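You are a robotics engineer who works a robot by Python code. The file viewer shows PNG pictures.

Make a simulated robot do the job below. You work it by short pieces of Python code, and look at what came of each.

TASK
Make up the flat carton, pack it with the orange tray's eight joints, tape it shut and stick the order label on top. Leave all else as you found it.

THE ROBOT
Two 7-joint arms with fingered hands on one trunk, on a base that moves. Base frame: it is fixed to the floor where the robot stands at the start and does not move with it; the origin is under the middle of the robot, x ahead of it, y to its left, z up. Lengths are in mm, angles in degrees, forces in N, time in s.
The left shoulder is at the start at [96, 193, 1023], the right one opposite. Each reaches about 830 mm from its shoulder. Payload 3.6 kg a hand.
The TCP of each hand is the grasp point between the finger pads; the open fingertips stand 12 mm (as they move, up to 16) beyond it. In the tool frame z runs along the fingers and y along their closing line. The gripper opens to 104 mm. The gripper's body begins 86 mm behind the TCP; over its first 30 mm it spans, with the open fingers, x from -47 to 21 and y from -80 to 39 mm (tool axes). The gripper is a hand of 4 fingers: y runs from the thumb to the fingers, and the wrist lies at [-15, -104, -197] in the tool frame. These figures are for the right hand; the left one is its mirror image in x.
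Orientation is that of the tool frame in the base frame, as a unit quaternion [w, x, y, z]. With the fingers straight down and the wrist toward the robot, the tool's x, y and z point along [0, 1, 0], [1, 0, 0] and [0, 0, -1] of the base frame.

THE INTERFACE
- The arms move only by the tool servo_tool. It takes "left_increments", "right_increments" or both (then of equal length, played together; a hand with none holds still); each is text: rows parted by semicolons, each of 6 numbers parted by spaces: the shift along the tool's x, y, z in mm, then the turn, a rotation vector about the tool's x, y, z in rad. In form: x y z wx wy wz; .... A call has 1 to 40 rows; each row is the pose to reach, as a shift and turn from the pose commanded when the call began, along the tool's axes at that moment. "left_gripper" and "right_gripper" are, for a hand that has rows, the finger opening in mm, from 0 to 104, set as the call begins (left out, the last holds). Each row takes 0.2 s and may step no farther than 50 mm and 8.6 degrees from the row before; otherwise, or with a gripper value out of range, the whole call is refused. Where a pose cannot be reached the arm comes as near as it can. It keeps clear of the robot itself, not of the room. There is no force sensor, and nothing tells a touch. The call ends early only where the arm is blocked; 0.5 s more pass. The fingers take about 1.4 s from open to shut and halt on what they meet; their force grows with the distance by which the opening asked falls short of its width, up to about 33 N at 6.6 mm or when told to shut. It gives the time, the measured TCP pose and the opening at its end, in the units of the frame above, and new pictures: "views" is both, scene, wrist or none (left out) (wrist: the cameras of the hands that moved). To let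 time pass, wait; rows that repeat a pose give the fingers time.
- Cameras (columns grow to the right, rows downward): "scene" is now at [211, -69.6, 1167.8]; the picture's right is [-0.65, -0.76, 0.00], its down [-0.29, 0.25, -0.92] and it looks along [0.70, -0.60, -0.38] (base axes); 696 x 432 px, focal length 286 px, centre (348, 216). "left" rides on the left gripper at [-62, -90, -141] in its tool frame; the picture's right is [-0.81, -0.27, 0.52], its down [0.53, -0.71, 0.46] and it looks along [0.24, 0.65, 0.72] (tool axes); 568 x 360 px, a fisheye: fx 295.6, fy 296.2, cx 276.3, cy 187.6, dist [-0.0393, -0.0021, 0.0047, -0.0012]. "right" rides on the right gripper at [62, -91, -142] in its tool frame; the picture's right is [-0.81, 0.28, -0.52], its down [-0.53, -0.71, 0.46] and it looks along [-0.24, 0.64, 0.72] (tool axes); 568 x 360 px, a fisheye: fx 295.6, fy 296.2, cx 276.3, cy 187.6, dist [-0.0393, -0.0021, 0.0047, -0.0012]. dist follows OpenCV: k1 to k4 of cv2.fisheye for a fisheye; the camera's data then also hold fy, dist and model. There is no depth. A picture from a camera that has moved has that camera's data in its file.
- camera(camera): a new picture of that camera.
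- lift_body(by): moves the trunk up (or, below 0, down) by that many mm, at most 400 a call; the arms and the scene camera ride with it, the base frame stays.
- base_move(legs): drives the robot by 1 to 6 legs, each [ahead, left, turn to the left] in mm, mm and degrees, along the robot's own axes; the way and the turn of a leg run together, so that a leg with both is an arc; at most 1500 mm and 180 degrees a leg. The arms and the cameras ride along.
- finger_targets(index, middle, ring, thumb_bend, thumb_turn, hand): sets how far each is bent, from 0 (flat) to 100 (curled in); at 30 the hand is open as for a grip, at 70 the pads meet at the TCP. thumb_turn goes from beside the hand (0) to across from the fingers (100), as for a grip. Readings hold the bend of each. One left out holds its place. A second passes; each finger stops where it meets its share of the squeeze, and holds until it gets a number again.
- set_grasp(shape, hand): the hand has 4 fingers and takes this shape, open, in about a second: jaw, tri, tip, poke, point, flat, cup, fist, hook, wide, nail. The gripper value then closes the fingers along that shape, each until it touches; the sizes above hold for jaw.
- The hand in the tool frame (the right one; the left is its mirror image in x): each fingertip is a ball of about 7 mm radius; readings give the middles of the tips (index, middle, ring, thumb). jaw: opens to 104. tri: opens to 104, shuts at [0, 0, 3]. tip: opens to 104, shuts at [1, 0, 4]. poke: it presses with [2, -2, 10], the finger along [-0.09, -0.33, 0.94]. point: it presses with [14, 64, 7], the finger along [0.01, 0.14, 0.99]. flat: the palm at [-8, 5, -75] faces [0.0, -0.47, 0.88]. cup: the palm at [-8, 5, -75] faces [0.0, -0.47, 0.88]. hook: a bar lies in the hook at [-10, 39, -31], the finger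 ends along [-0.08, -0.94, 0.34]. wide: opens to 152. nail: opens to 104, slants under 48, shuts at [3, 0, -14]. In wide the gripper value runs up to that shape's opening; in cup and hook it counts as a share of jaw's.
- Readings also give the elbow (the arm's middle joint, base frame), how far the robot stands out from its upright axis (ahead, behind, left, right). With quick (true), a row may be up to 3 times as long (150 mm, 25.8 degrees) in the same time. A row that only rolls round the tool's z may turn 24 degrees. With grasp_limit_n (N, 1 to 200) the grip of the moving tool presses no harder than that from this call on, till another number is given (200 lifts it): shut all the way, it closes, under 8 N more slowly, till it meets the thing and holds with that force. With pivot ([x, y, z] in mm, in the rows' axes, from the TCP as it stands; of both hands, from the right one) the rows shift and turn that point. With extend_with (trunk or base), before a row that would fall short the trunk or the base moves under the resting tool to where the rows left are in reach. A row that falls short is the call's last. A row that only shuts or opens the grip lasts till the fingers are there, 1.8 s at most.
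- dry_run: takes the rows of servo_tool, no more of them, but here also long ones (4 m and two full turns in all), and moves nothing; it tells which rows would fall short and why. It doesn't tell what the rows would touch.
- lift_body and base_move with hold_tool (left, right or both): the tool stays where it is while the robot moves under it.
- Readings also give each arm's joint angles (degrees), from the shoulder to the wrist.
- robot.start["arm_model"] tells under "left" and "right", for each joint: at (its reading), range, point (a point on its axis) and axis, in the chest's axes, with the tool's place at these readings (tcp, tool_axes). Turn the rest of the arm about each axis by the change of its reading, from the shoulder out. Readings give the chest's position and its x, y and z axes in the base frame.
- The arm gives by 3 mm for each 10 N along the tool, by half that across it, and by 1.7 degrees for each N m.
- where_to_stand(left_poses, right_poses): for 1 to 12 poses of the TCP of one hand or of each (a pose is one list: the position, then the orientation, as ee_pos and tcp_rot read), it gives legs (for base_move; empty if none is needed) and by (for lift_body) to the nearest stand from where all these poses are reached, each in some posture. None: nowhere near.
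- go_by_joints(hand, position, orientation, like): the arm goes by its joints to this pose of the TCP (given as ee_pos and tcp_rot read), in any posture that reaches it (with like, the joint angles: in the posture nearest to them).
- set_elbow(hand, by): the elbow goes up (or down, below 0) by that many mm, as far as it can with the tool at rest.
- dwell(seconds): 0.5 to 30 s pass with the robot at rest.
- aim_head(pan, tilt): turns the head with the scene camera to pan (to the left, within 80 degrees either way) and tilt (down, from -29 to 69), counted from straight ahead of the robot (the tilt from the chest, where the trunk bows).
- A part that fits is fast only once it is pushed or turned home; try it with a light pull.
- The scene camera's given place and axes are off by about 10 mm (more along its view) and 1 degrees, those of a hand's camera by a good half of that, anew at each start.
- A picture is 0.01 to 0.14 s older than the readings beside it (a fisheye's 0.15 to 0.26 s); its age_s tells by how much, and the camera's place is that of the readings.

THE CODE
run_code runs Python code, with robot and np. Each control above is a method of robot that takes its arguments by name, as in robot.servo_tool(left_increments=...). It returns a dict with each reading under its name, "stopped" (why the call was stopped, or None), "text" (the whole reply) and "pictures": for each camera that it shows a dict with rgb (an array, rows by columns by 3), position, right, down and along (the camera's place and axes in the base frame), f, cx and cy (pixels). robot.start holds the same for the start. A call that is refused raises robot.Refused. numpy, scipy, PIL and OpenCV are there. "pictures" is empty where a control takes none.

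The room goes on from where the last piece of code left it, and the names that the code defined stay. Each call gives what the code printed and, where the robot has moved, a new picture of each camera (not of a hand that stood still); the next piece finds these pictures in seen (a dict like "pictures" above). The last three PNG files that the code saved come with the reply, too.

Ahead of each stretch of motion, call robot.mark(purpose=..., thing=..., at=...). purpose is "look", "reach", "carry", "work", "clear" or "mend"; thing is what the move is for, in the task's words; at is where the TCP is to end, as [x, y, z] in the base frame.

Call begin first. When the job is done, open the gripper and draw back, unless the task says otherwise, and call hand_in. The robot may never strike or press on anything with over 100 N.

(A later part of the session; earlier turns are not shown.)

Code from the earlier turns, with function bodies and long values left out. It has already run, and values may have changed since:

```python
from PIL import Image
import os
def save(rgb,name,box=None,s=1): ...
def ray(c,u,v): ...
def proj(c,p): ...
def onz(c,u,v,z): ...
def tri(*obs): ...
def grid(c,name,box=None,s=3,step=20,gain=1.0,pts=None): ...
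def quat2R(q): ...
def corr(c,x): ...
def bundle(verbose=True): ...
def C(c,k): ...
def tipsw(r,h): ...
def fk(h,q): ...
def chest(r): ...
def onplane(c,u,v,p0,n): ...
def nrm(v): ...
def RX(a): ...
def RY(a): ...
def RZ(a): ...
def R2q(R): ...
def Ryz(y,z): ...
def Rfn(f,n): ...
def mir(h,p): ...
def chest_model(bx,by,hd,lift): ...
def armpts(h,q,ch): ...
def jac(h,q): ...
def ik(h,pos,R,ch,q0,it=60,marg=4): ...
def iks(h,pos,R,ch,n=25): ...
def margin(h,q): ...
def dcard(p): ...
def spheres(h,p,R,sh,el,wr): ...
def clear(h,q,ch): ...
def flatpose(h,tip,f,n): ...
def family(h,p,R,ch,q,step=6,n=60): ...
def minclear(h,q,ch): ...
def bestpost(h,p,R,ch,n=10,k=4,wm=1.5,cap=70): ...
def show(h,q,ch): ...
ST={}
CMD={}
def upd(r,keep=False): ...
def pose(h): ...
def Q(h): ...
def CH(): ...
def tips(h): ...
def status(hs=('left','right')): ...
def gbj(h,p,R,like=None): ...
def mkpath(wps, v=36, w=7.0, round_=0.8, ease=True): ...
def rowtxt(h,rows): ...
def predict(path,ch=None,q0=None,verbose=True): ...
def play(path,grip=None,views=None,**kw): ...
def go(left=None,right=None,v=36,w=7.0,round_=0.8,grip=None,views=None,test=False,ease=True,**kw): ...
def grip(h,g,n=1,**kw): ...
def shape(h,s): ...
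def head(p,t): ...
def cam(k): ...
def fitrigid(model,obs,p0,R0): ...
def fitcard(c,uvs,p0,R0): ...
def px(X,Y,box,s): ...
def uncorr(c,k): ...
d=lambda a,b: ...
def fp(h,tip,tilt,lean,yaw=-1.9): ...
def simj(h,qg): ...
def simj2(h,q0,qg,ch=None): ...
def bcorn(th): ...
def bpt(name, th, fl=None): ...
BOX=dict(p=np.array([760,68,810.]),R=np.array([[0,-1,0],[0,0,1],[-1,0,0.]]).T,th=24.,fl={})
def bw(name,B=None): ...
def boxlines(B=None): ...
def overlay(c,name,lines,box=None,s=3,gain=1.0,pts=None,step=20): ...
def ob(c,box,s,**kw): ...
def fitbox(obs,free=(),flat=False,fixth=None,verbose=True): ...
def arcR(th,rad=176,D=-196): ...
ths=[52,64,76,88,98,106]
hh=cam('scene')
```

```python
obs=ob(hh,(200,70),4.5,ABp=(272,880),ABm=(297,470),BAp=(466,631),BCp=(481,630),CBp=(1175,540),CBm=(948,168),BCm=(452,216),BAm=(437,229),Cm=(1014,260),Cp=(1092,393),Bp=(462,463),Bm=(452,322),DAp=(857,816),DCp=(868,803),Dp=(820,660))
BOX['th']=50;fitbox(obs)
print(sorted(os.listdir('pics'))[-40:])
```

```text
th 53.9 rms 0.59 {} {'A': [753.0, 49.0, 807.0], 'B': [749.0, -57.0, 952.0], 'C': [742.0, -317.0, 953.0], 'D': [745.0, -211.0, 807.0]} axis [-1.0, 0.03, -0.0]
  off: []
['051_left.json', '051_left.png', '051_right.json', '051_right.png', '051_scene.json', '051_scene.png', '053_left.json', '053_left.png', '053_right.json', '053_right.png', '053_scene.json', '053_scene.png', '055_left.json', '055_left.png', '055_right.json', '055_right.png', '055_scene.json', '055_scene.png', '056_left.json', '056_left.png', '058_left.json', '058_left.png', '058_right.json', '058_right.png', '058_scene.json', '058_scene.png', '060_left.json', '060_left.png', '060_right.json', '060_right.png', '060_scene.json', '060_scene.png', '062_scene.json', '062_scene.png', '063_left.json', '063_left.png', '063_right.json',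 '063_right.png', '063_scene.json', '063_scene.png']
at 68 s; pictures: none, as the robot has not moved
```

```python
import json
def load(n,k):
    j=json.load(open(f'pics/{n}_{k}.json'));c={a:(np.array(b) if isinstance(b,list) else b) for a,b in j.items()};c['rgb']=np.array(Image.open(f'pics/{n}_{k}.png').convert('RGB'));return C(c,k)
fs=sorted(f[:3] for f in os.listdir('pics') if f.endswith('left.png'));print(fs)
ims=[]
for n in fs:
    c=load(n,'left');u,v=proj(c,[850,140,830]);dist=np.linalg.norm(c['position']-[850,140,830]);print(n,round(u),round(v),round(dist))
```

```text
['000', '001', '003', '006', '008', '010', '014', '016', '018', '021', '025', '027', '029', '032', '035', '037', '039', '041', '046', '049', '051', '053', '055', '056', '058', '060', '063']
000 191 168 640
001 191 168 640
003 191 168 640
006 255 214 800
008 255 214 800
010 255 214 800
014 255 214 800
016 246 259 768
018 246 259 768
021 246 259 768
025 246 259 768
027 246 259 768
029 246 259 768
032 246 259 768
035 246 259 768
037 246 259 768
039 246 259 768
041 196 18 390
046 228 15 300
049 266 15 232
051 258 3 229
053 257 11 237
055 257 12 235
056 256 10 236
058 257 -2 228
060 256 -3 229
063 256 -3 229
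at 68 s; pictures: none, as the robot has not moved
```

```python
def montage(items,name,s=5,gain=1.6):
    ims=[]
    for c,box in items:
        grid(c,'tmp.png',box,s,gain=gain);ims.append(Image.open('tmp.png').copy())
    W=sum(i.width for i in ims);H=max(i.height for i in ims);M=Image.new('RGB',(W,H));x=0
    for i in ims: M.paste(i,(x,0));x+=i.width
    os.remove('tmp.png');M.save(name)
montage([(load('041','left'),(150,0,240,80)),(load('046','left'),(185,0,275,90)),(load('049','left'),(220,0,320,100))],'a.png',5,2.0)
montage([(load('046','right'),(70,260,160,345)),(load('055','right'),(95,270,185,350)),(load('016','left'),(170,225,280,300))],'b.png',5,1.5)
```

```text
at 68 s; pictures: a.png, b.png
```

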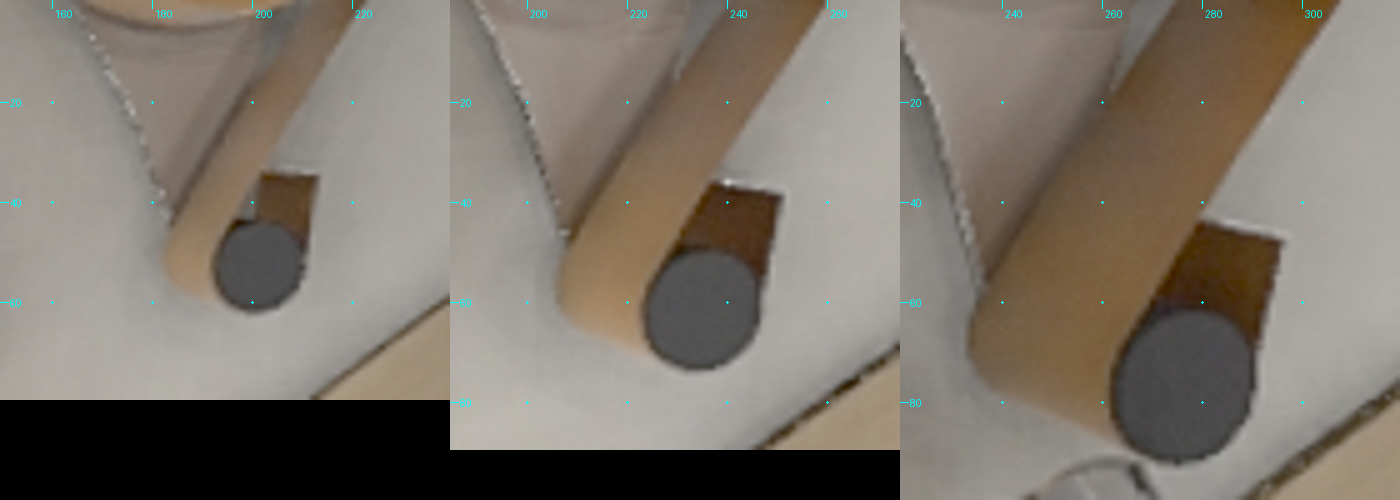

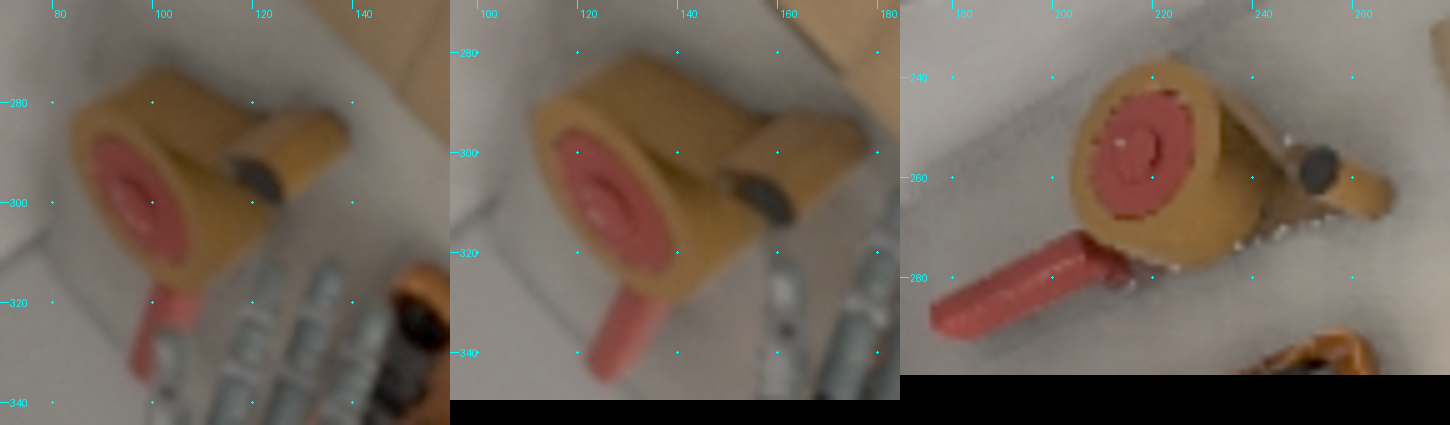

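```python
yA=49.;yD=-211.
def cl(h,gap,z,x=790,tilt=10,lean=-3):
    y=(yA+9+gap if h=='left' else yD-9-gap)-0.033*(x-750)
    return fp(h,[x-(8 if h=='right' else 0),y,z],tilt,lean)
wl=[CMD['left'],(CMD['left'][0]+[0,5,5],CMD['left'][1]),cl('left',6,835,780,16,12),cl('left',4,848),cl('left',0,848)]
wr=[fp('right',[756,-275,955],22,6),fp('right',[762,-232,955],20,3),cl('right',8,900,775,15,0),cl('right',4,848),cl('right',0,848)]
_=go(left=wl,right=wr,v=18,w=5,round_=0.5,test=True)
```

```text
pred left 15 rows err 0.2 marg 38 q [103.  20. -67.  51. -96.  77. -68.] {}
pred right 15 rows err 0.5 marg 21 q [ 91.  18. -37.  57.  60. -90. 111.] {}
dry: every row is in reach
left fingertips at the last pose, as now bent (base frame): [[811.0, 55.0, 862.0], [791.0, 56.0, 846.0], [769.0, 57.0, 852.0], [832.0, 52.0, 912.0]]
right fingertips at the last pose, as now bent (base frame): [[801.0, -221.0, 862.0], [781.0, -222.0, 847.0], [758.0, -220.0, 853.0], [822.0, -219.0, 912.0]]
at 68 s; pictures: scene
```

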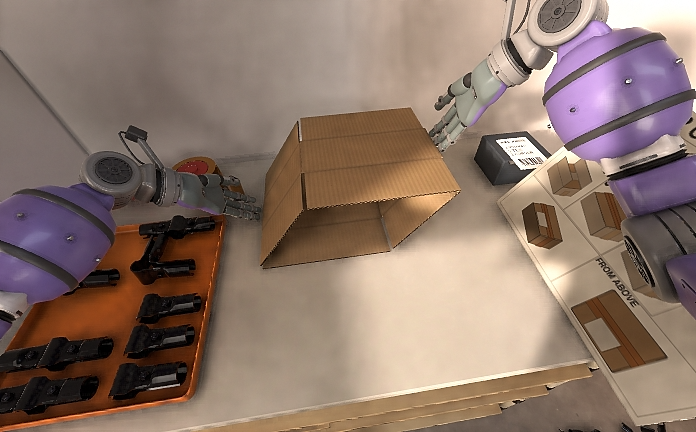

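```python
wl=[CMD['left'],(CMD['left'][0]+[0,5,5],CMD['left'][1]),cl('left',6,835,770,16,12),cl('left',4,848,770),cl('left',-4,848,770)]
wr=[fp('right',[756,-275,955],22,6),fp('right',[762,-232,955],20,3),cl('right',8,900,770,15,0),cl('right',4,848,770),cl('right',-4,848,770)]
robot.mark(purpose="reach",thing="carton sleeve's narrow walls",at=[float(x) for x in wr[-1][0]])
r=go(left=wl,right=wr,v=[18,18,18,18,6],w=5,round_=0.5)
status();print(tips('left'),tips('right'),ST['right_bend'],ST['left_bend'])
hh=cam('scene');grid(hh,'a.png',(160,20,520,290),4,pts=list(tips('left'))+list(tips('right')))
```

```text
left tcp [765.8  -6.6 927.5] err [ 2.  11.6 -1.7] rot [-0.4 -0.2  1.1] q [101.  25. -66.  61. -97.  77. -63.] el [464.4, 236.0, 1090.8] w 95.8 {}
right tcp [ 761.3 -155.9  932.6] err [  0.7 -11.1   3.4] rot [-0.1 -0.6 -0.7] q [ 88.  22. -37.  67.  61. -92. 116.] el [442.3, -358.7, 1038.2] w 0.0 {}
t 71.3 base [105.5, -65.5, 0.1] chest [158.5, -64.4, 1176.6]
[[791.5  63.3 860.4]
 [771.3  63.8 845.3]
 [748.1  63.6 851.3]
 [811.9  61.9 909.8]] [[ 782.4 -228.3  865.9]
 [ 762.8 -228.2  851.7]
 [ 738.4 -226.8  856.5]
 [ 804.1 -227.2  916.3]] [0.0, 0.0, 0.0, 32.0, 0.0] [0.0, 0.0, 0.0, 32.0, 0.0]
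at 71 s; pictures: scene, right, left, a.png
```

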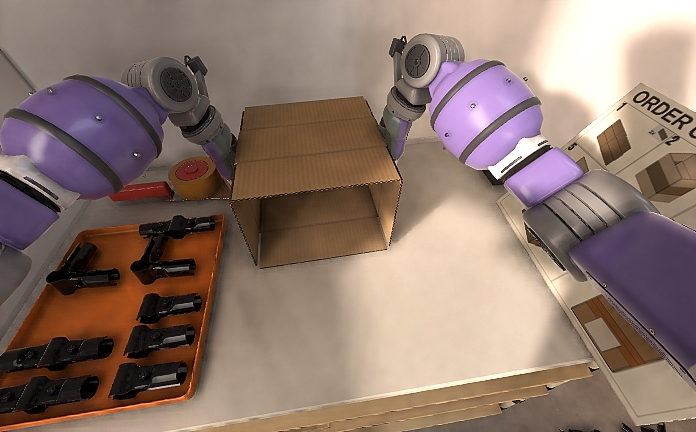

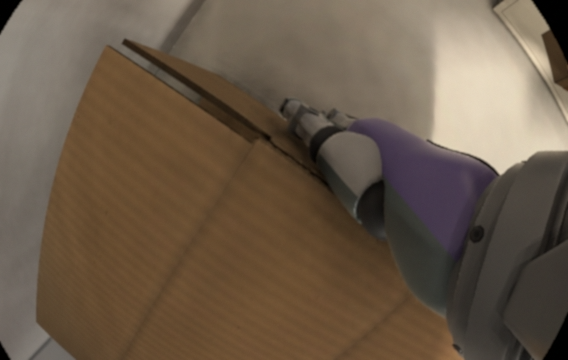

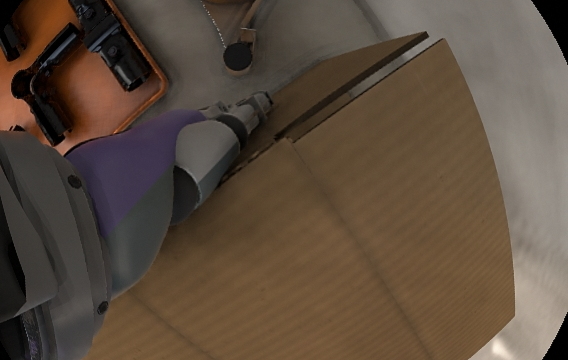

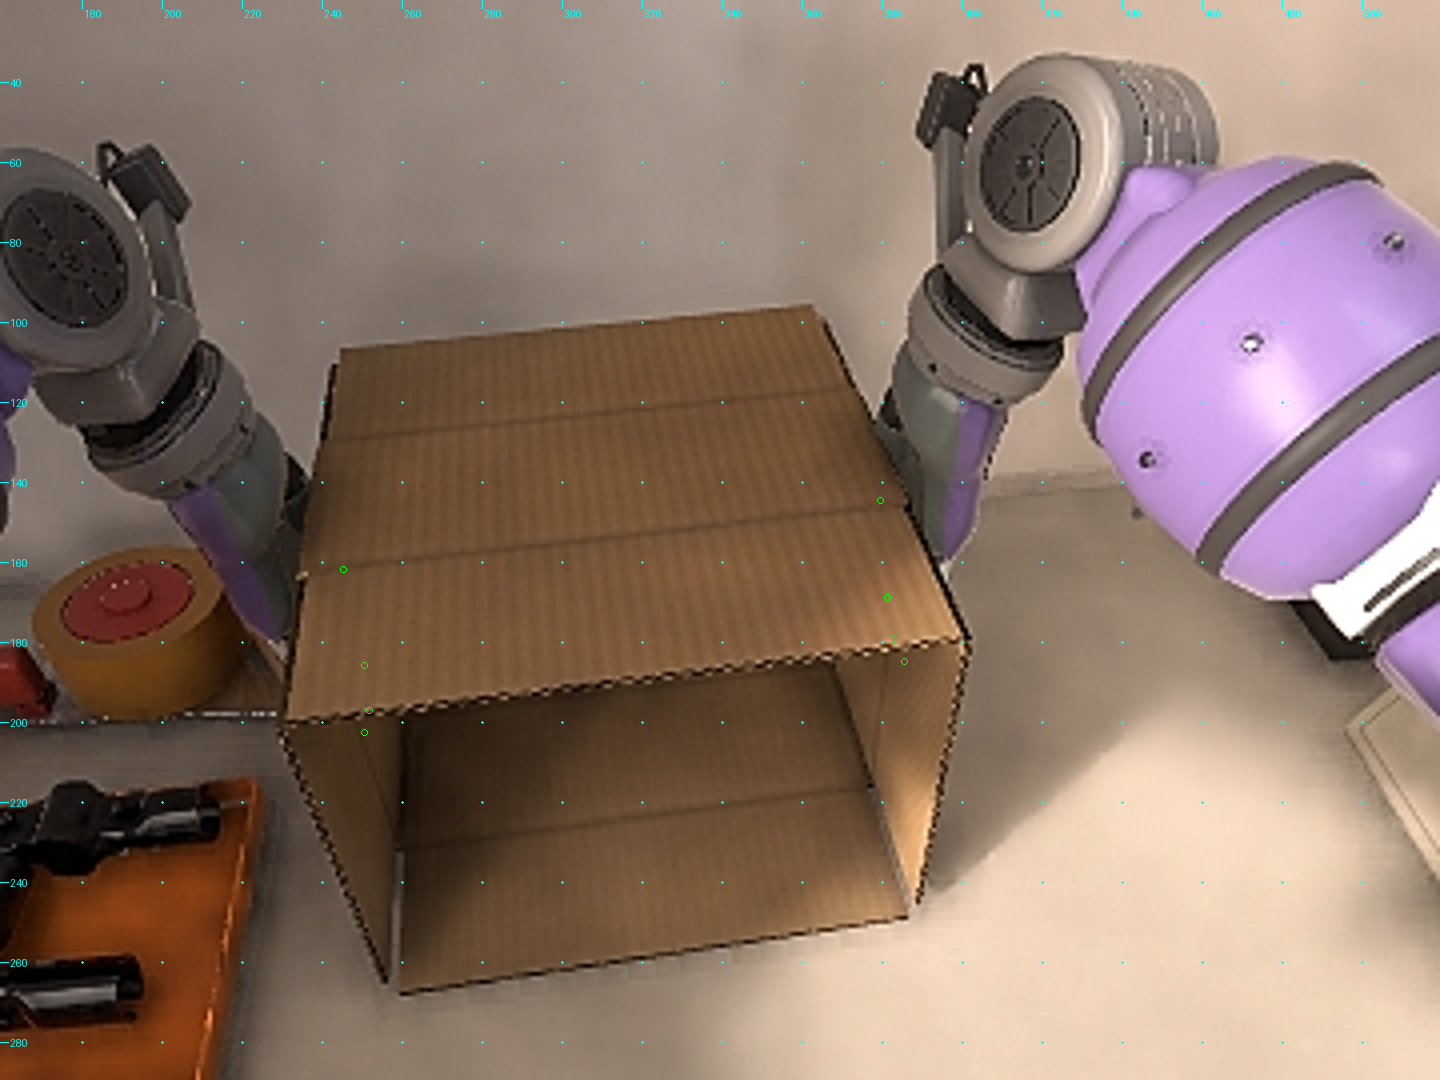

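```python
r=go(left=[cl('left',-4,848,770,10,1.8)],right=[cl('right',-4,848,770,10,1.8)],v=5,w=3)
status();print(tips('left'),tips('right'),ST['right_fingertips'],ST['left_fingertips'])
```

```text
left tcp [764.1  -8.2 933.7] err [ 0.   3.  -1.2] rot [ 0.6 -0.1  0.6] q [100.  26. -64.  62. -94.  76. -64.] el [459.3, 245.0, 1086.0] w 0.0 {}
right tcp [ 759.2 -154.   933.4] err [-1.2 -2.1 -1.5] rot [-0.5 -0.  -0.2] q [ 86.  22. -34.  67.  64. -91. 114.] el [440.8, -357.3, 1031.3] w 0.0 {}
t 72.6 base [105.5, -65.5, 0.1] chest [160.3, -64.1, 1176.9]
[[790.2  58.6 862.6]
 [769.8  59.5 847.7]
 [747.   58.1 853. ]
 [810.1  58.  911.5]] [[ 780.5 -220.9  861.3]
 [ 761.3 -220.   846.3]
 [ 737.2 -218.9  852.4]
 [ 800.3 -224.1  910.5]] [[11.0, 96.9, -25.0], [-10.6, 107.0, -19.7], [-33.2, 97.8, -24.2], [39.2, 57.8, -47.4]] [[-12.0, 96.7, -26.4], [10.7, 106.9, -21.9], [32.2, 97.8, -24.4], [-40.2, 56.8, -46.4]]
at 73 s; pictures: scene, right, left
```

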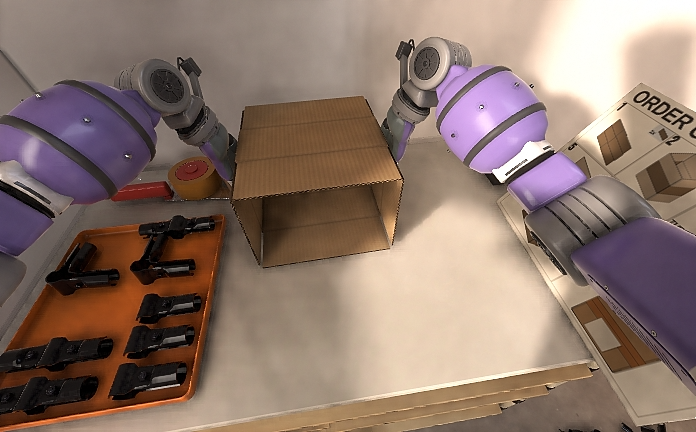

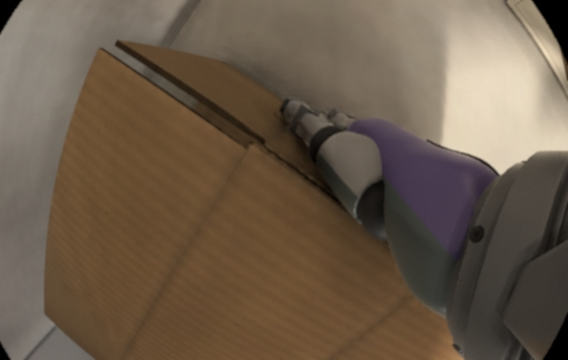

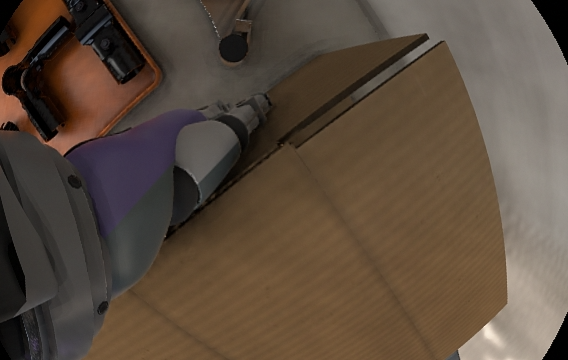

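```python
def rigid(c0,seq,hs=('left','right')):
    c0=np.array(c0,float);return {h:[(np.array(c,float)+R@(CMD[h][0]-c0),R@CMD[h][1]) for c,R in seq] for h in hs}
c0=[749,-81,893];Z0=RZ(-1.9)
def turn(a,yaw=0): return RZ(yaw)@RY(-a)@Z0.T
seq=[([735,-81,935],turn(8,-1.9)),([690,-80,990],turn(35,-1)),([640,-78,995],turn(65,-.5)),([610,-75,965],turn(90)),([610,-75,944],turn(90))]
W=rigid(c0,seq);path=go(left=W['left'],right=W['right'],v=25,w=5,test=True)
q=predict(path,verbose=False)
for h in q: show(h,q[h],CH())
```

```text
pred left 22 rows err 0.2 marg 1 q [  14.   24.  -17.  124. -163.    2.  -93.] {'lwall': (48, 'fore', 12), 'table': (49, 'fore', 21)}
pred right 22 rows err 0.1 marg 7 q [ 13.  28. -15. 124.  -7.  -0. 114.] {'card': (7, 'fore', 13), 'table': (51, 'fore', 21)}
dry: every row is in reach
left fingertips at the last pose, as now bent (base frame): [[641.0, 61.0, 979.0], [656.0, 61.0, 959.0], [650.0, 61.0, 936.0], [591.0, 63.0, 999.0]]
right fingertips at the last pose, as now bent (base frame): [[640.0, -211.0, 980.0], [655.0, -211.0, 962.0], [649.0, -211.0, 937.0], [590.0, -213.0, 1000.0]]
    left [  14.   24.  -17.  124. -163.    2.  -93.] el [132. 249. 882.] marg 1 {'table': (49, 'fore')}
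    right [ 13.  28. -15. 124.  -7.  -0. 114.] el [ 130. -398.  892.] marg 20 {'card': (86, 'fore'), 'table': (51, 'fore')}
at 73 s; pictures: scene
```

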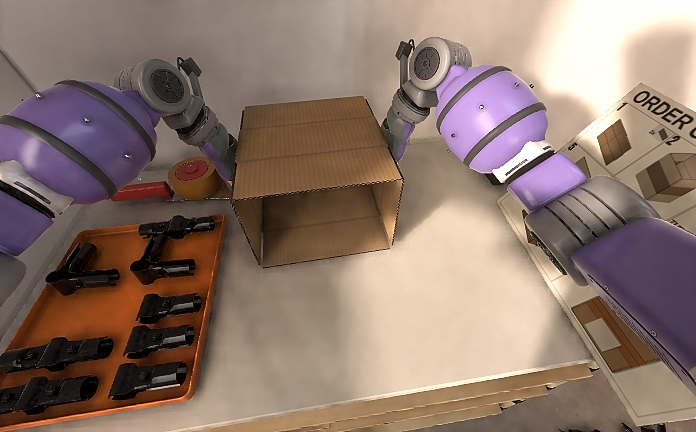

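```python
def trace(path,every=3,ch=None,q0=None):
    ch=ch or CH()
    for h,rows in path.items():
        q=Q(h) if not q0 else q0[h]
        for i,(p,R) in enumerate(rows):
            q,e=ik(h,p,R,ch,q,it=20,marg=1)
            if i%every==0 or i==len(rows)-1: print(i,round(e,1),end='');show(h,q,ch)
seq=[([745,-81,935],turn(8,-1.9)),([735,-80,990],turn(35,-1)),([700,-78,990],turn(65,-.5)),([660,-75,965],turn(90)),([640,-75,944],turn(90))]
W=rigid(c0,seq);path=mkpath(W,25,5);trace(path)
```

```text
0 0.1    left [100.  27. -64.  63. -94.  76. -64.] el [ 457.  246. 1088.] marg 39 {}
3 0.0    left [  99.   36.  -63.   83. -101.   69.  -56.] el [ 436.  289. 1092.] marg 46 {}
6 0.0    left [  96.   43.  -62.  100. -113.   60.  -48.] el [ 410.  323. 1087.] marg 44 {}
9 0.0    left [  89.   49.  -61.  113. -132.   51.  -40.] el [ 381.  347. 1072.] marg 31 {'lwall': (78, 'fore')}
12 0.0    left [  77.   52.  -59.  122. -158.   43.  -30.] el [ 347.  360. 1041.] marg 6 {'lwall': (66, 'fore')}
15 0.1    left [  40.   31.  -23.  125. -163.   37.  -67.] el [258. 282. 906.] marg 1 {'table': (88, 'fore')}
18 0.0    left [  26.   24.  -18.  121. -163.   14.  -86.] el [195. 249. 879.] marg 1 {'table': (66, 'fore')}
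21 0.1    left [  20.   24.  -18.  119. -163.    3.  -91.] el [162. 248. 878.] marg 1 {'table': (46, 'fore')}
0 0.1    right [ 86.  23. -34.  68.  64. -90. 115.] el [ 440. -361. 1031.] marg 25 {}
3 0.0    right [ 82.  28. -32.  87.  61. -87. 119.] el [ 420. -390. 1019.] marg 28 {}
6 0.0    right [ 75.  33. -29. 102.  55. -79. 121.] el [ 393. -413. 1002.] marg 36 {'card': (84, 'fore')}
9 0.0    right [ 66.  37. -27. 114.  46. -68. 120.] el [ 357. -432.  979.] marg 30 {'card': (54, 'fore')}
12 0.0    right [ 53.  39. -25. 122.  33. -53. 119.] el [ 307. -443.  951.] marg 22 {'card': (28, 'fore')}
15 0.0    right [ 39.  37. -22. 125.  18. -34. 117.] el [ 251. -437.  922.] marg 19 {'card': (19, 'fore')}
18 0.0    right [ 26.  31. -19. 121.   5. -11. 111.] el [ 197. -411.  896.] marg 23 {'card': (55, 'fore'), 'table': (73, 'fore')}
21 0.0    right [ 19.  28. -17. 119.   1.  -1. 108.] el [ 161. -398.  888.] marg 25 {'card': (73, 'fore'), 'table': (48, 'fore')}
at 73 s; pictures: none, as the robot has not moved
```

```python
seq=[([745,-75,935],turn(8,-1.9)),([738,-55,990],turn(35,-1)),([712,-40,988],turn(65,-.5)),([675,-42,966],turn(88)),([640,-48,950],turn(90))]
W=rigid(c0,seq);path=mkpath(W,25,5);predict(path)
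robot.mark(purpose="carry",thing="carton sleeve",at=[float(x) for x in W['right'][-1][0]])
r=play(path);status()
hh=cam('scene');grid(hh,'a.png',None,2,step=40)
```

```text
pred left 22 rows err 0.3 marg 1 q [  19.   29.  -16.  120. -163.    1.  -86.] {'lwall': (50, 'fore', 13), 'table': (53, 'fore', 21)}
pred right 22 rows err 0.4 marg 22 q [ 21.  25. -20. 120.  -9.  -4. 116.] {'card': (34, 'fore', 15), 'table': (51, 'fore', 21)}
left tcp [598.6  25.4 960.5] err [ 0.5  3.1 -2.3] rot [-0.2 -0.2  0.9] q [  18.   28.  -16.  119. -165.    1.  -84.] el [160.7, 269.8, 885.9] w 96.1 {'table': (49, 'fore')}
right tcp [ 596.6 -123.3  959.6] err [-1.5 -4.9 -4.1] rot [-0.2  0.2 -0.6] q [ 20.  25. -19. 120.  -6.  -4. 112.] el [162.8, -376.4, 880.4] w 96.0 {'table': (50, 'fore')}
t 77.5 base [105.5, -65.5, 0.1] chest [160.5, -64.2, 1176.7]
at 78 s; pictures: scene, right, left, a.png
```

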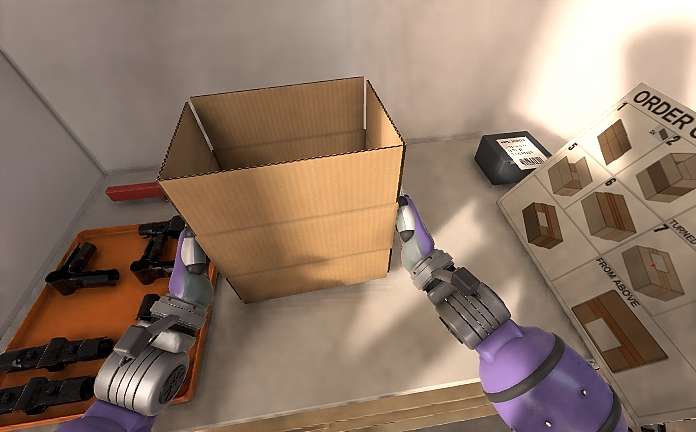

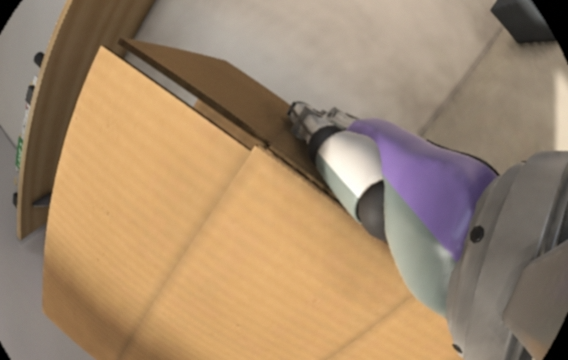

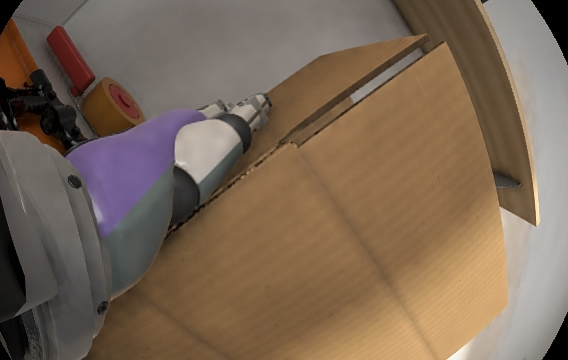

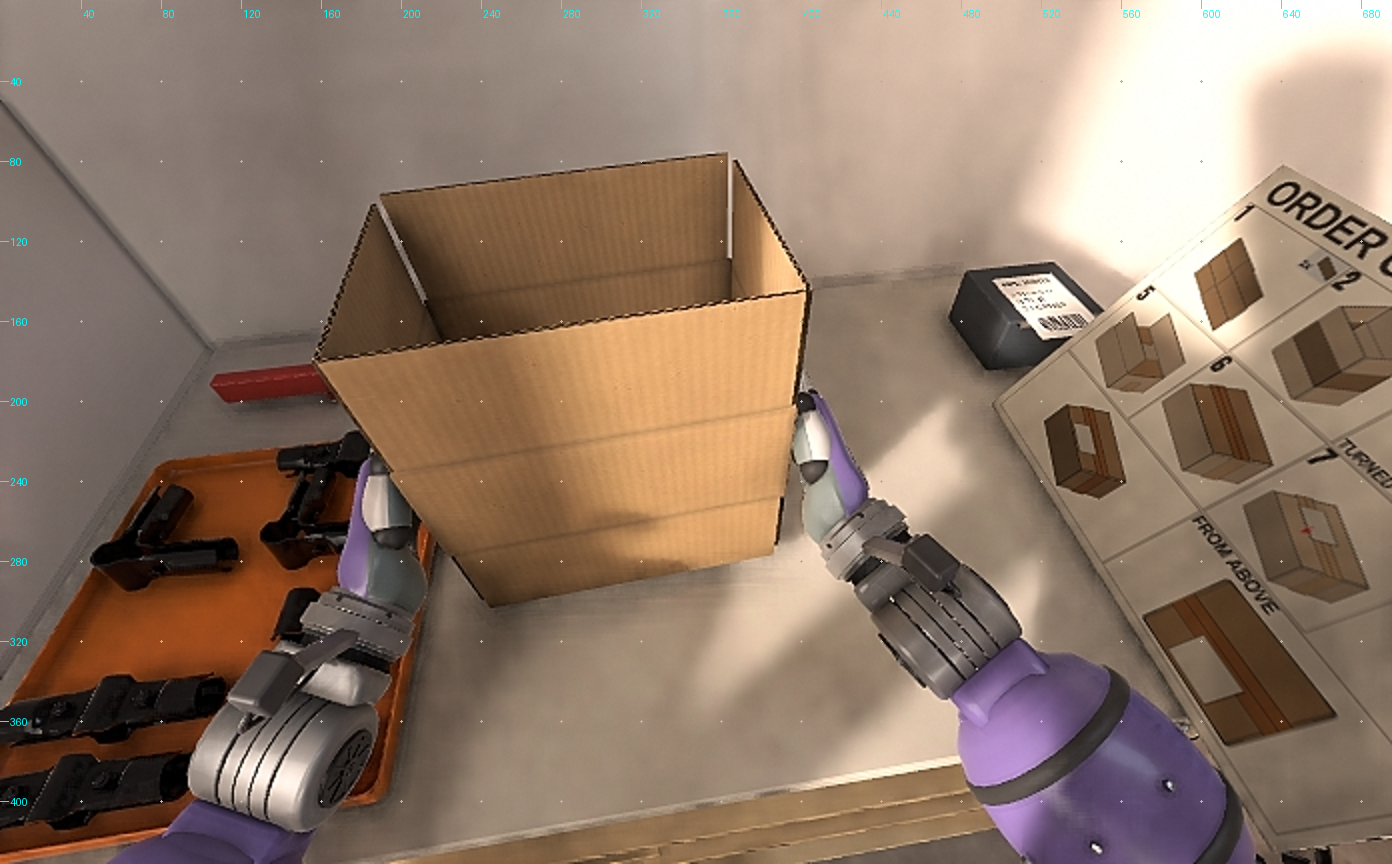

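```python
BOX.update(p=np.array([730,82,945.]),R=np.array([[0,-1,0],[-1,0,0],[0,0,-1.]]).T,th=90.)
obs=ob(hh,(0,0),2,ADm=(381,194),DAm=(726,153),DCm=(736,160),CBm=(806,290),BCm=(319,361),ABm=(375,205),Am=(426,301),Dm=(731,259),Bm=(388,472),Cm=(797,406),BCp=(491,606),CBp=(773,554))
fitbox(obs)
print([np.round(bw(k)).tolist() for k in('AD+','DA+','CB+','BC+')])
```

```text
th 89.5 rms 1.03 {} {'A': [723.0, 83.0, 952.0], 'B': [543.0, 81.0, 952.0], 'C': [544.0, -179.0, 956.0], 'D': [724.0, -177.0, 956.0]} axis [-0.0, -0.02, -1.0]
  off: [('AB-', np.float64(2.8))]
[[723.0, 78.0, 812.0], [724.0, -176.0, 816.0], [544.0, -178.0, 816.0], [543.0, 75.0, 812.0]]
at 78 s; pictures: none, as the robot has not moved
```

```python
def off(h,d,R=None): return (CMD[h][0]+np.array(d,float),CMD[h][1] if R is None else R@CMD[h][1])
r=go(left=[off('left',[0,0,-7])],right=[off('right',[0,0,-6])],v=6)
status()
robot.mark(purpose="clear",thing="carton sleeve")
r=go(left=[off('left',[0,25,0])],right=[off('right',[0,-25,0])],v=10)
status()
hh=cam('scene');grid(hh,'a.png',(100,40,480,330),3.5)
```

```text
left tcp [599.   25.2 953.2] err [ 0.9  2.9 -2.6] rot [-0.2 -0.2  0.5] q [  18.   28.  -16.  118. -165.   -1.  -85.] el [160.7, 269.8, 885.9] w 0.0 {'table': (44, 'fore')}
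right tcp [ 597.9 -123.2  953.7] err [-0.2 -4.8 -4. ] rot [-0.   0.2 -0.4] q [ 19.  24. -19. 119.  -6.  -3. 112.] el [161.3, -377.5, 874.6] w 0.2 {'table': (44, 'fore')}
t 78.8 base [105.5, -65.5, 0.1] chest [160.6, -64.2, 1176.7]
left tcp [598.9  47.8 952.8] err [ 0.8  0.5 -3. ] rot [-0.1 -0.4 -0.2] q [  18.   34.  -15.  117. -163.   -4.  -83.] el [160.1, 293.6, 902.6] w 0.0 {'table': (46, 'fore')}
right tcp [ 597.7 -143.7  954.8] err [-0.4 -0.3 -2.9] rot [-0.1 -0.   0.1] q [ 19.  28. -17. 119.  -4.  -1. 113.] el [159.4, -396.2, 889.7] w 0.2 {'table': (47, 'fore')}
t 80.3 base [105.5, -65.5, 0.1] chest [160.5, -64.2, 1176.7]
at 80 s; pictures: scene, right, left, a.png
```

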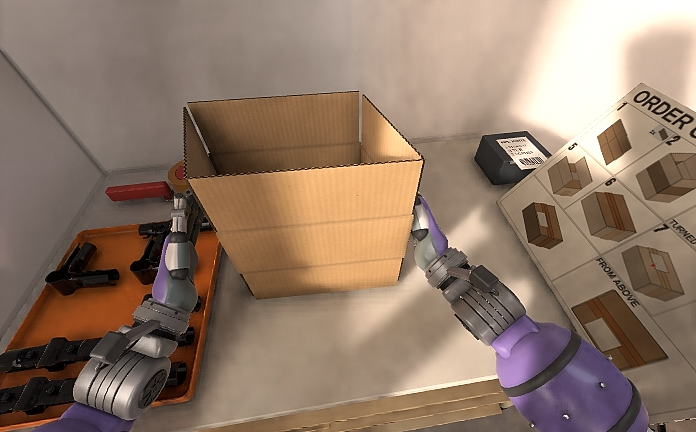

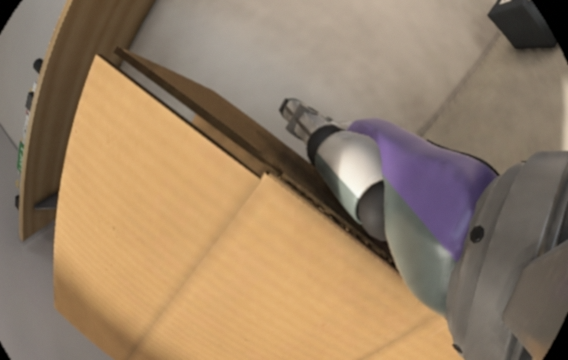

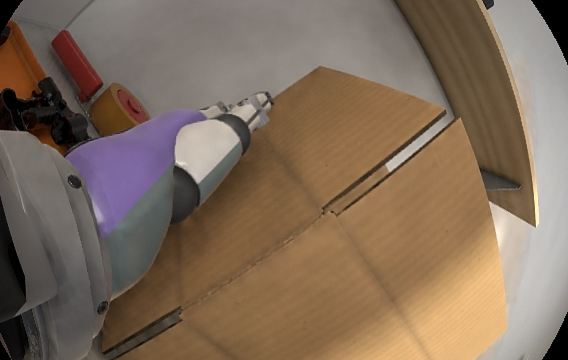

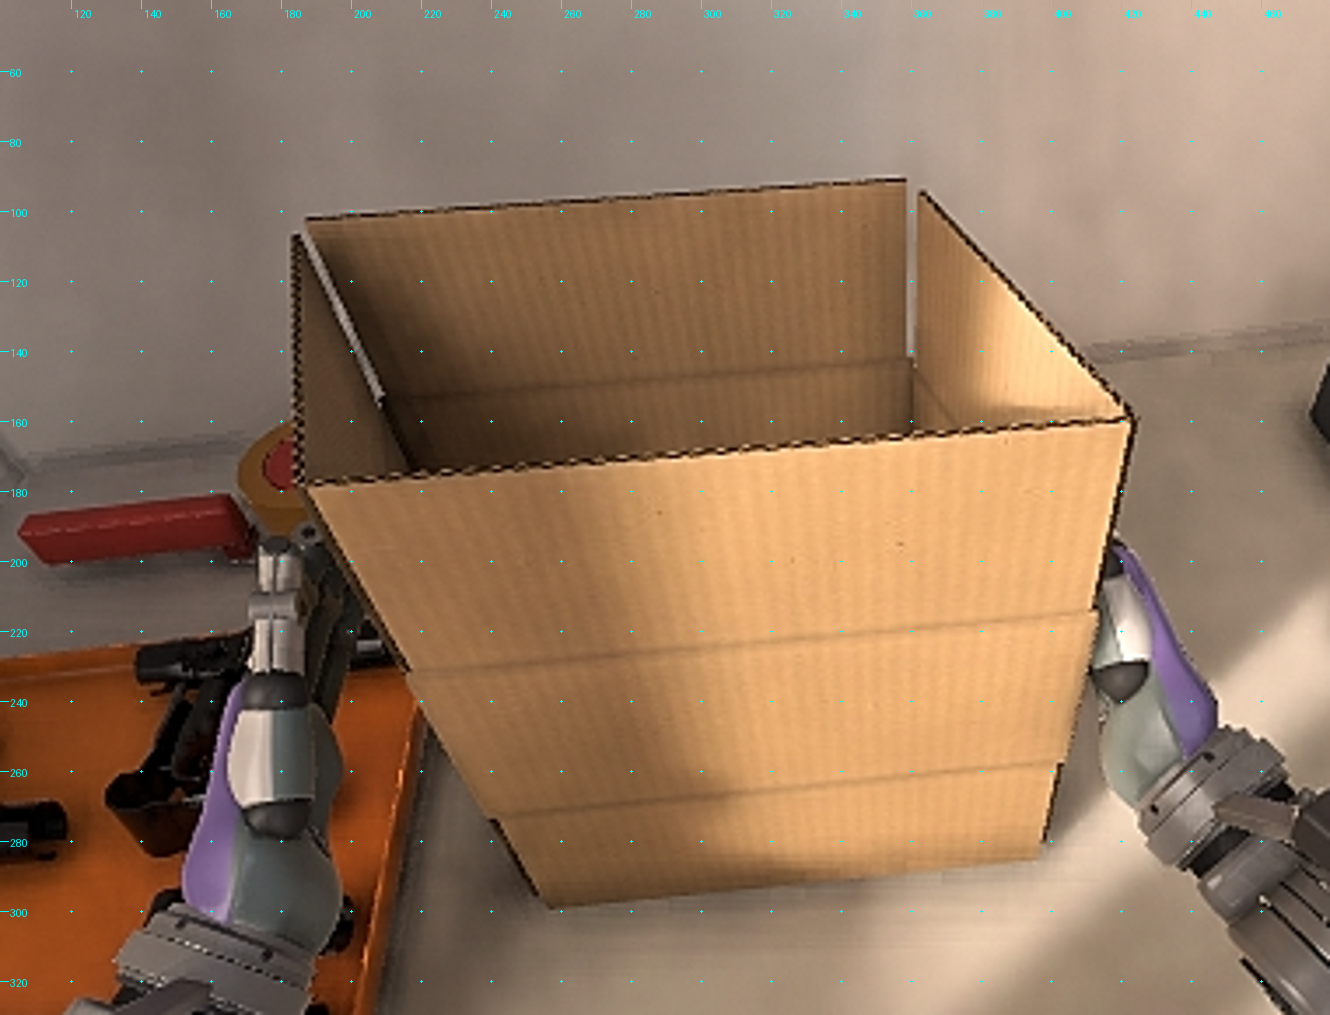

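```python
obs=ob(hh,(100,40),3.5,ADm=(305,218),DAm=(907,179),DCm=(919,191),CBm=(1131,418),BCm=(310,484),BAm=(298,484),ABm=(296,235),Am=(384,402),Dm=(912,360),Bm=(410,671),Cm=(1098,609),BCp=(552,908),CBp=(1038,858),Bp=(493,819),Cp=(1062,763))
ll=C(seen['left'],'left');rr=C(seen['right'],'right')
obs+=ob(ll,(0,0),1,ABm=(321.5,67),BAm=(445.5,112),BCm=(458,118.5),Bm=(328,211),Bp=(182,314))+ob(rr,(0,0),1,CBm=(97,54),CDm=(119,47),Cm=(267,174))
fitbox(obs);print(tips('left'),tips('right'))
def loc(p): return BOX['R'].T@(np.array(p)-BOX['p'])
def wallgap(p,a,b):
    A,B=bw(a+'+'),bw(b+'+');d=nrm(B-A);n=np.cross(d,BOX['R'][:,2]);n*=np.sign(n@(A-(bw('A+')+bw('C+'))/2));return round(float((p-A)@n),1),round(float((p-A)@d),1)
print([wallgap(t,'A','B') for t in tips('left')],[wallgap(t,'D','C') for t in tips('right')])
```

```text
th 73.6 rms 2.6 {} {'A': [732.0, 96.0, 940.0], 'B': [556.0, 61.0, 941.0], 'C': [532.0, -198.0, 942.0], 'D': [709.0, -163.0, 941.0]} axis [-0.01, -0.0, -1.0]
  off: [('B+', np.float64(2.7)), ('BA-', np.float64(4.7)), ('B-', np.float64(4.1)), ('B+', np.float64(2.6)), ('CB-', np.float64(5.0)), ('CD-', np.float64(14.0))]
[[670.6 111.7 977.3]
 [685.4 111.8 958. ]
 [679.7 111.5 934.8]
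 [620.6 115.4 998.2]] [[ 669.4 -204.1  979.6]
 [ 684.1 -203.5  958.1]
 [ 679.7 -208.4  935. ]
 [ 620.6 -211.2 1000.1]]
[(27.7, 57.7), (24.9, 43.0), (25.8, 48.5), (40.9, 106.1)] [(32.5, 46.7), (34.7, 31.9), (38.6, 37.1), (30.1, 96.0)]
at 80 s; pictures: none, as the robot has not moved
```

```python
eW=nrm([-176,-35,0]);eN=np.array([0.195,-0.98,0])
def dvec(th): t=np.radians(th);return (97+260*np.cos(t))*eW+(260*np.sin(t)+2)*eN
L0_=(CMD['left'][0]+[3,-17,0],CMD['left'][1]);R0_=CMD['right'];d0=dvec(74)
def shear(th):
    dd=dvec(th)-d0;f=np.array([.29,.48,0]);return (L0_[0]-dd*f,L0_[1]),(R0_[0]+dd*(1-f)+[0,1,0],R0_[1])
ths=[74,85,95,105,115,124,132]
wl=[shear(t)[0] for t in ths];wr=[shear(t)[1] for t in ths]
path=mkpath({'left':wl,'right':wr},v=[8,14,18,18,18,18,14],round_=0.5);predict(path)
robot.mark(purpose="work",thing="carton sleeve: bend the corners past square",at=[float(x) for x in wr[-1][0]])
r=play(path);status()
hh=cam('scene');grid(hh,'a.png',(100,40,480,330),3.5)
```

```text
pred left 15 rows err 0.3 marg 1 q [   7.   22.  -17.  128. -163.    2.  -98.] {'table': (47, 'fore', 3)}
pred right 15 rows err 0.4 marg 25 q [ 51.  17. -29.  85.  -3.   2. 114.] {'card': (51, 'fore', 7), 'table': (40, 'fore', 7)}
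left tcp [531.8  -1.9 954.9] err [-2.7 17.5 -0.9] rot [-0.6 -0.8  4.7] q [   4.   18.  -14.  129. -166.   -0.  -98.] el [80.0, 218.3, 883.4] w 0.0 {'table': (49, 'fore')}
right tcp [ 762.  -109.7  953. ] err [  0.7 -21.1  -4.7] rot [-1.2  0.1  4.2] q [ 56.  25. -36.  82.   4.   7. 116.] el [333.7, -374.0, 919.0] w 0.2 {'table': (51, 'fore')}
t 83.8 base [105.5, -65.5, 0.1] chest [159.9, -64.2, 1176.7]
at 84 s; pictures: scene, right, left, a.png
```

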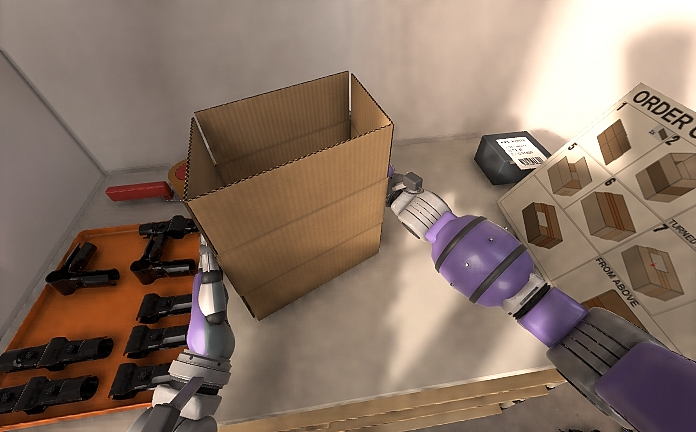

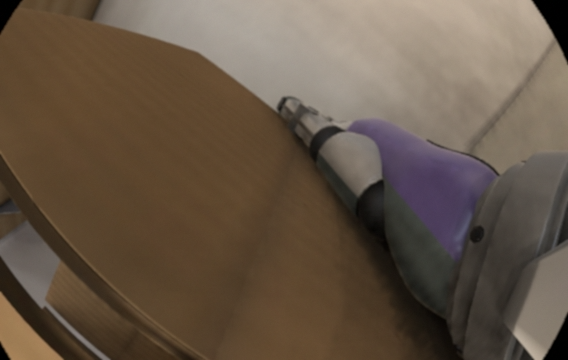

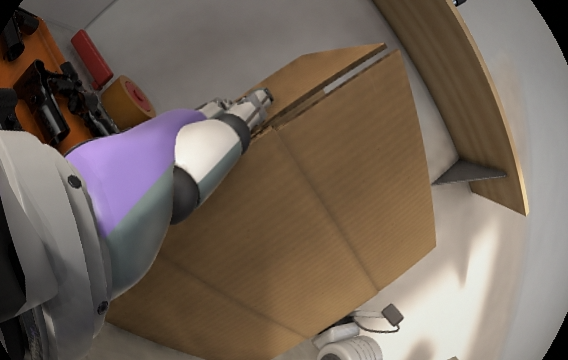

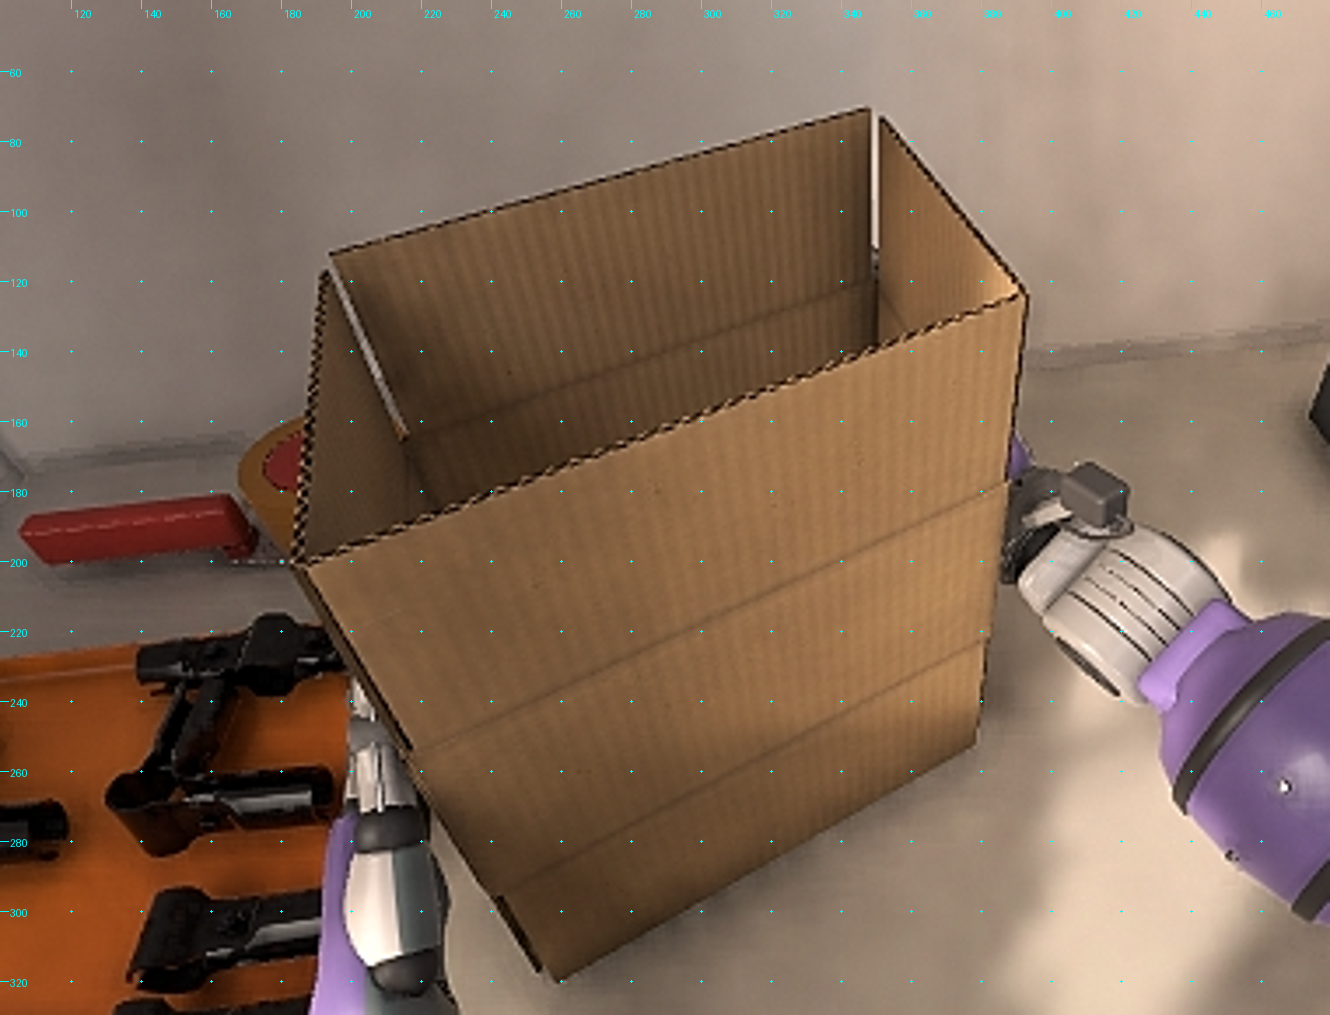

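```python
H9=hh;L9=C(seen['left'],'left');R9=C(seen['right'],'right');T9=(tips('left'),tips('right'),pose('left'),pose('right'))
robot.mark(purpose="mend",thing="carton sleeve: ease the squeeze")
r=go(left=[off('left',[-2,20,0])],right=[off('right',[0,-22,0])],v=15)
status()
obs=ob(H9,(100,40),3.5,ADm=(330,254),DAm=(870,107),DCm=(881,116),CBm=(1020,293),BCm=(308,565),BAm=(297,563),ABm=(325,270),Am=(405,438),Dm=(876,280),Bm=(412,751),Cm=(1009,483),BCp=(558,982),CBp=(976,741),Bp=(497,897),Cp=(992,638))
obs+=ob(L9,(0,0),1,ABm=(301,55),BAm=(386,44),BCm=(400,50.5),CBm=(436,245))
BOX['th']=95;fitbox(obs);print(T9[0],T9[1])
print([wallgap(t,'A','B') for t in T9[0]],[wallgap(t,'D','C') for t in T9[1]])
hh=cam('scene');grid(hh,'a.png',(100,40,480,330),3.5)
```

```text
left tcp [532.6   7.9 953.9] err [ 0.1  7.3 -1.9] rot [ 0.2 -0.6  2.9] q [   4.   22.  -13.  129. -164.   -1.  -96.] el [83.5, 239.4, 891.6] w 96.1 {'table': (49, 'fore')}
right tcp [ 760.4 -118.   955.1] err [-0.9 -7.4 -2.6] rot [-0.6 -0.6  2.1] q [ 53.  24. -32.  84.   3.   6. 115.] el [322.7, -372.4, 912.6] w 0.2 {'table': (51, 'fore')}
t 84.9 base [105.5, -65.5, 0.1] chest [160.3, -63.9, 1176.7]
th 104.8 rms 1.59 {} {'A': [690.0, 79.0, 941.0], 'B': [512.0, 55.0, 944.0], 'C': [612.0, -185.0, 942.0], 'D': [790.0, -161.0, 940.0]} axis [-0.01, 0.0, -1.0]
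  off: [('AD-', np.float64(2.6)), ('A-', np.float64(3.0)), ('AB-', np.float64(2.7)), ('BA-', np.float64(5.0)), ('BC-', np.float64(5.2))]
[[ 597.8   74.2  979.4]
 [ 614.1   76.2  960.4]
 [ 608.5   74.8  936.8]
 [ 547.3   68.9 1000.7]] [[ 838.1 -165.4  979. ]
 [ 853.6 -168.4  957.8]
 [ 848.4 -168.8  934.2]
 [ 789.7 -174.5  999.5]]
[(7.9, 92.7), (7.6, 76.1), (6.8, 81.5), (9.5, 143.7)] [(10.7, -46.4), (15.8, -61.7), (15.7, -56.7), (13.1, 3.0)]
at 85 s; pictures: scene, right, left, a.png
```

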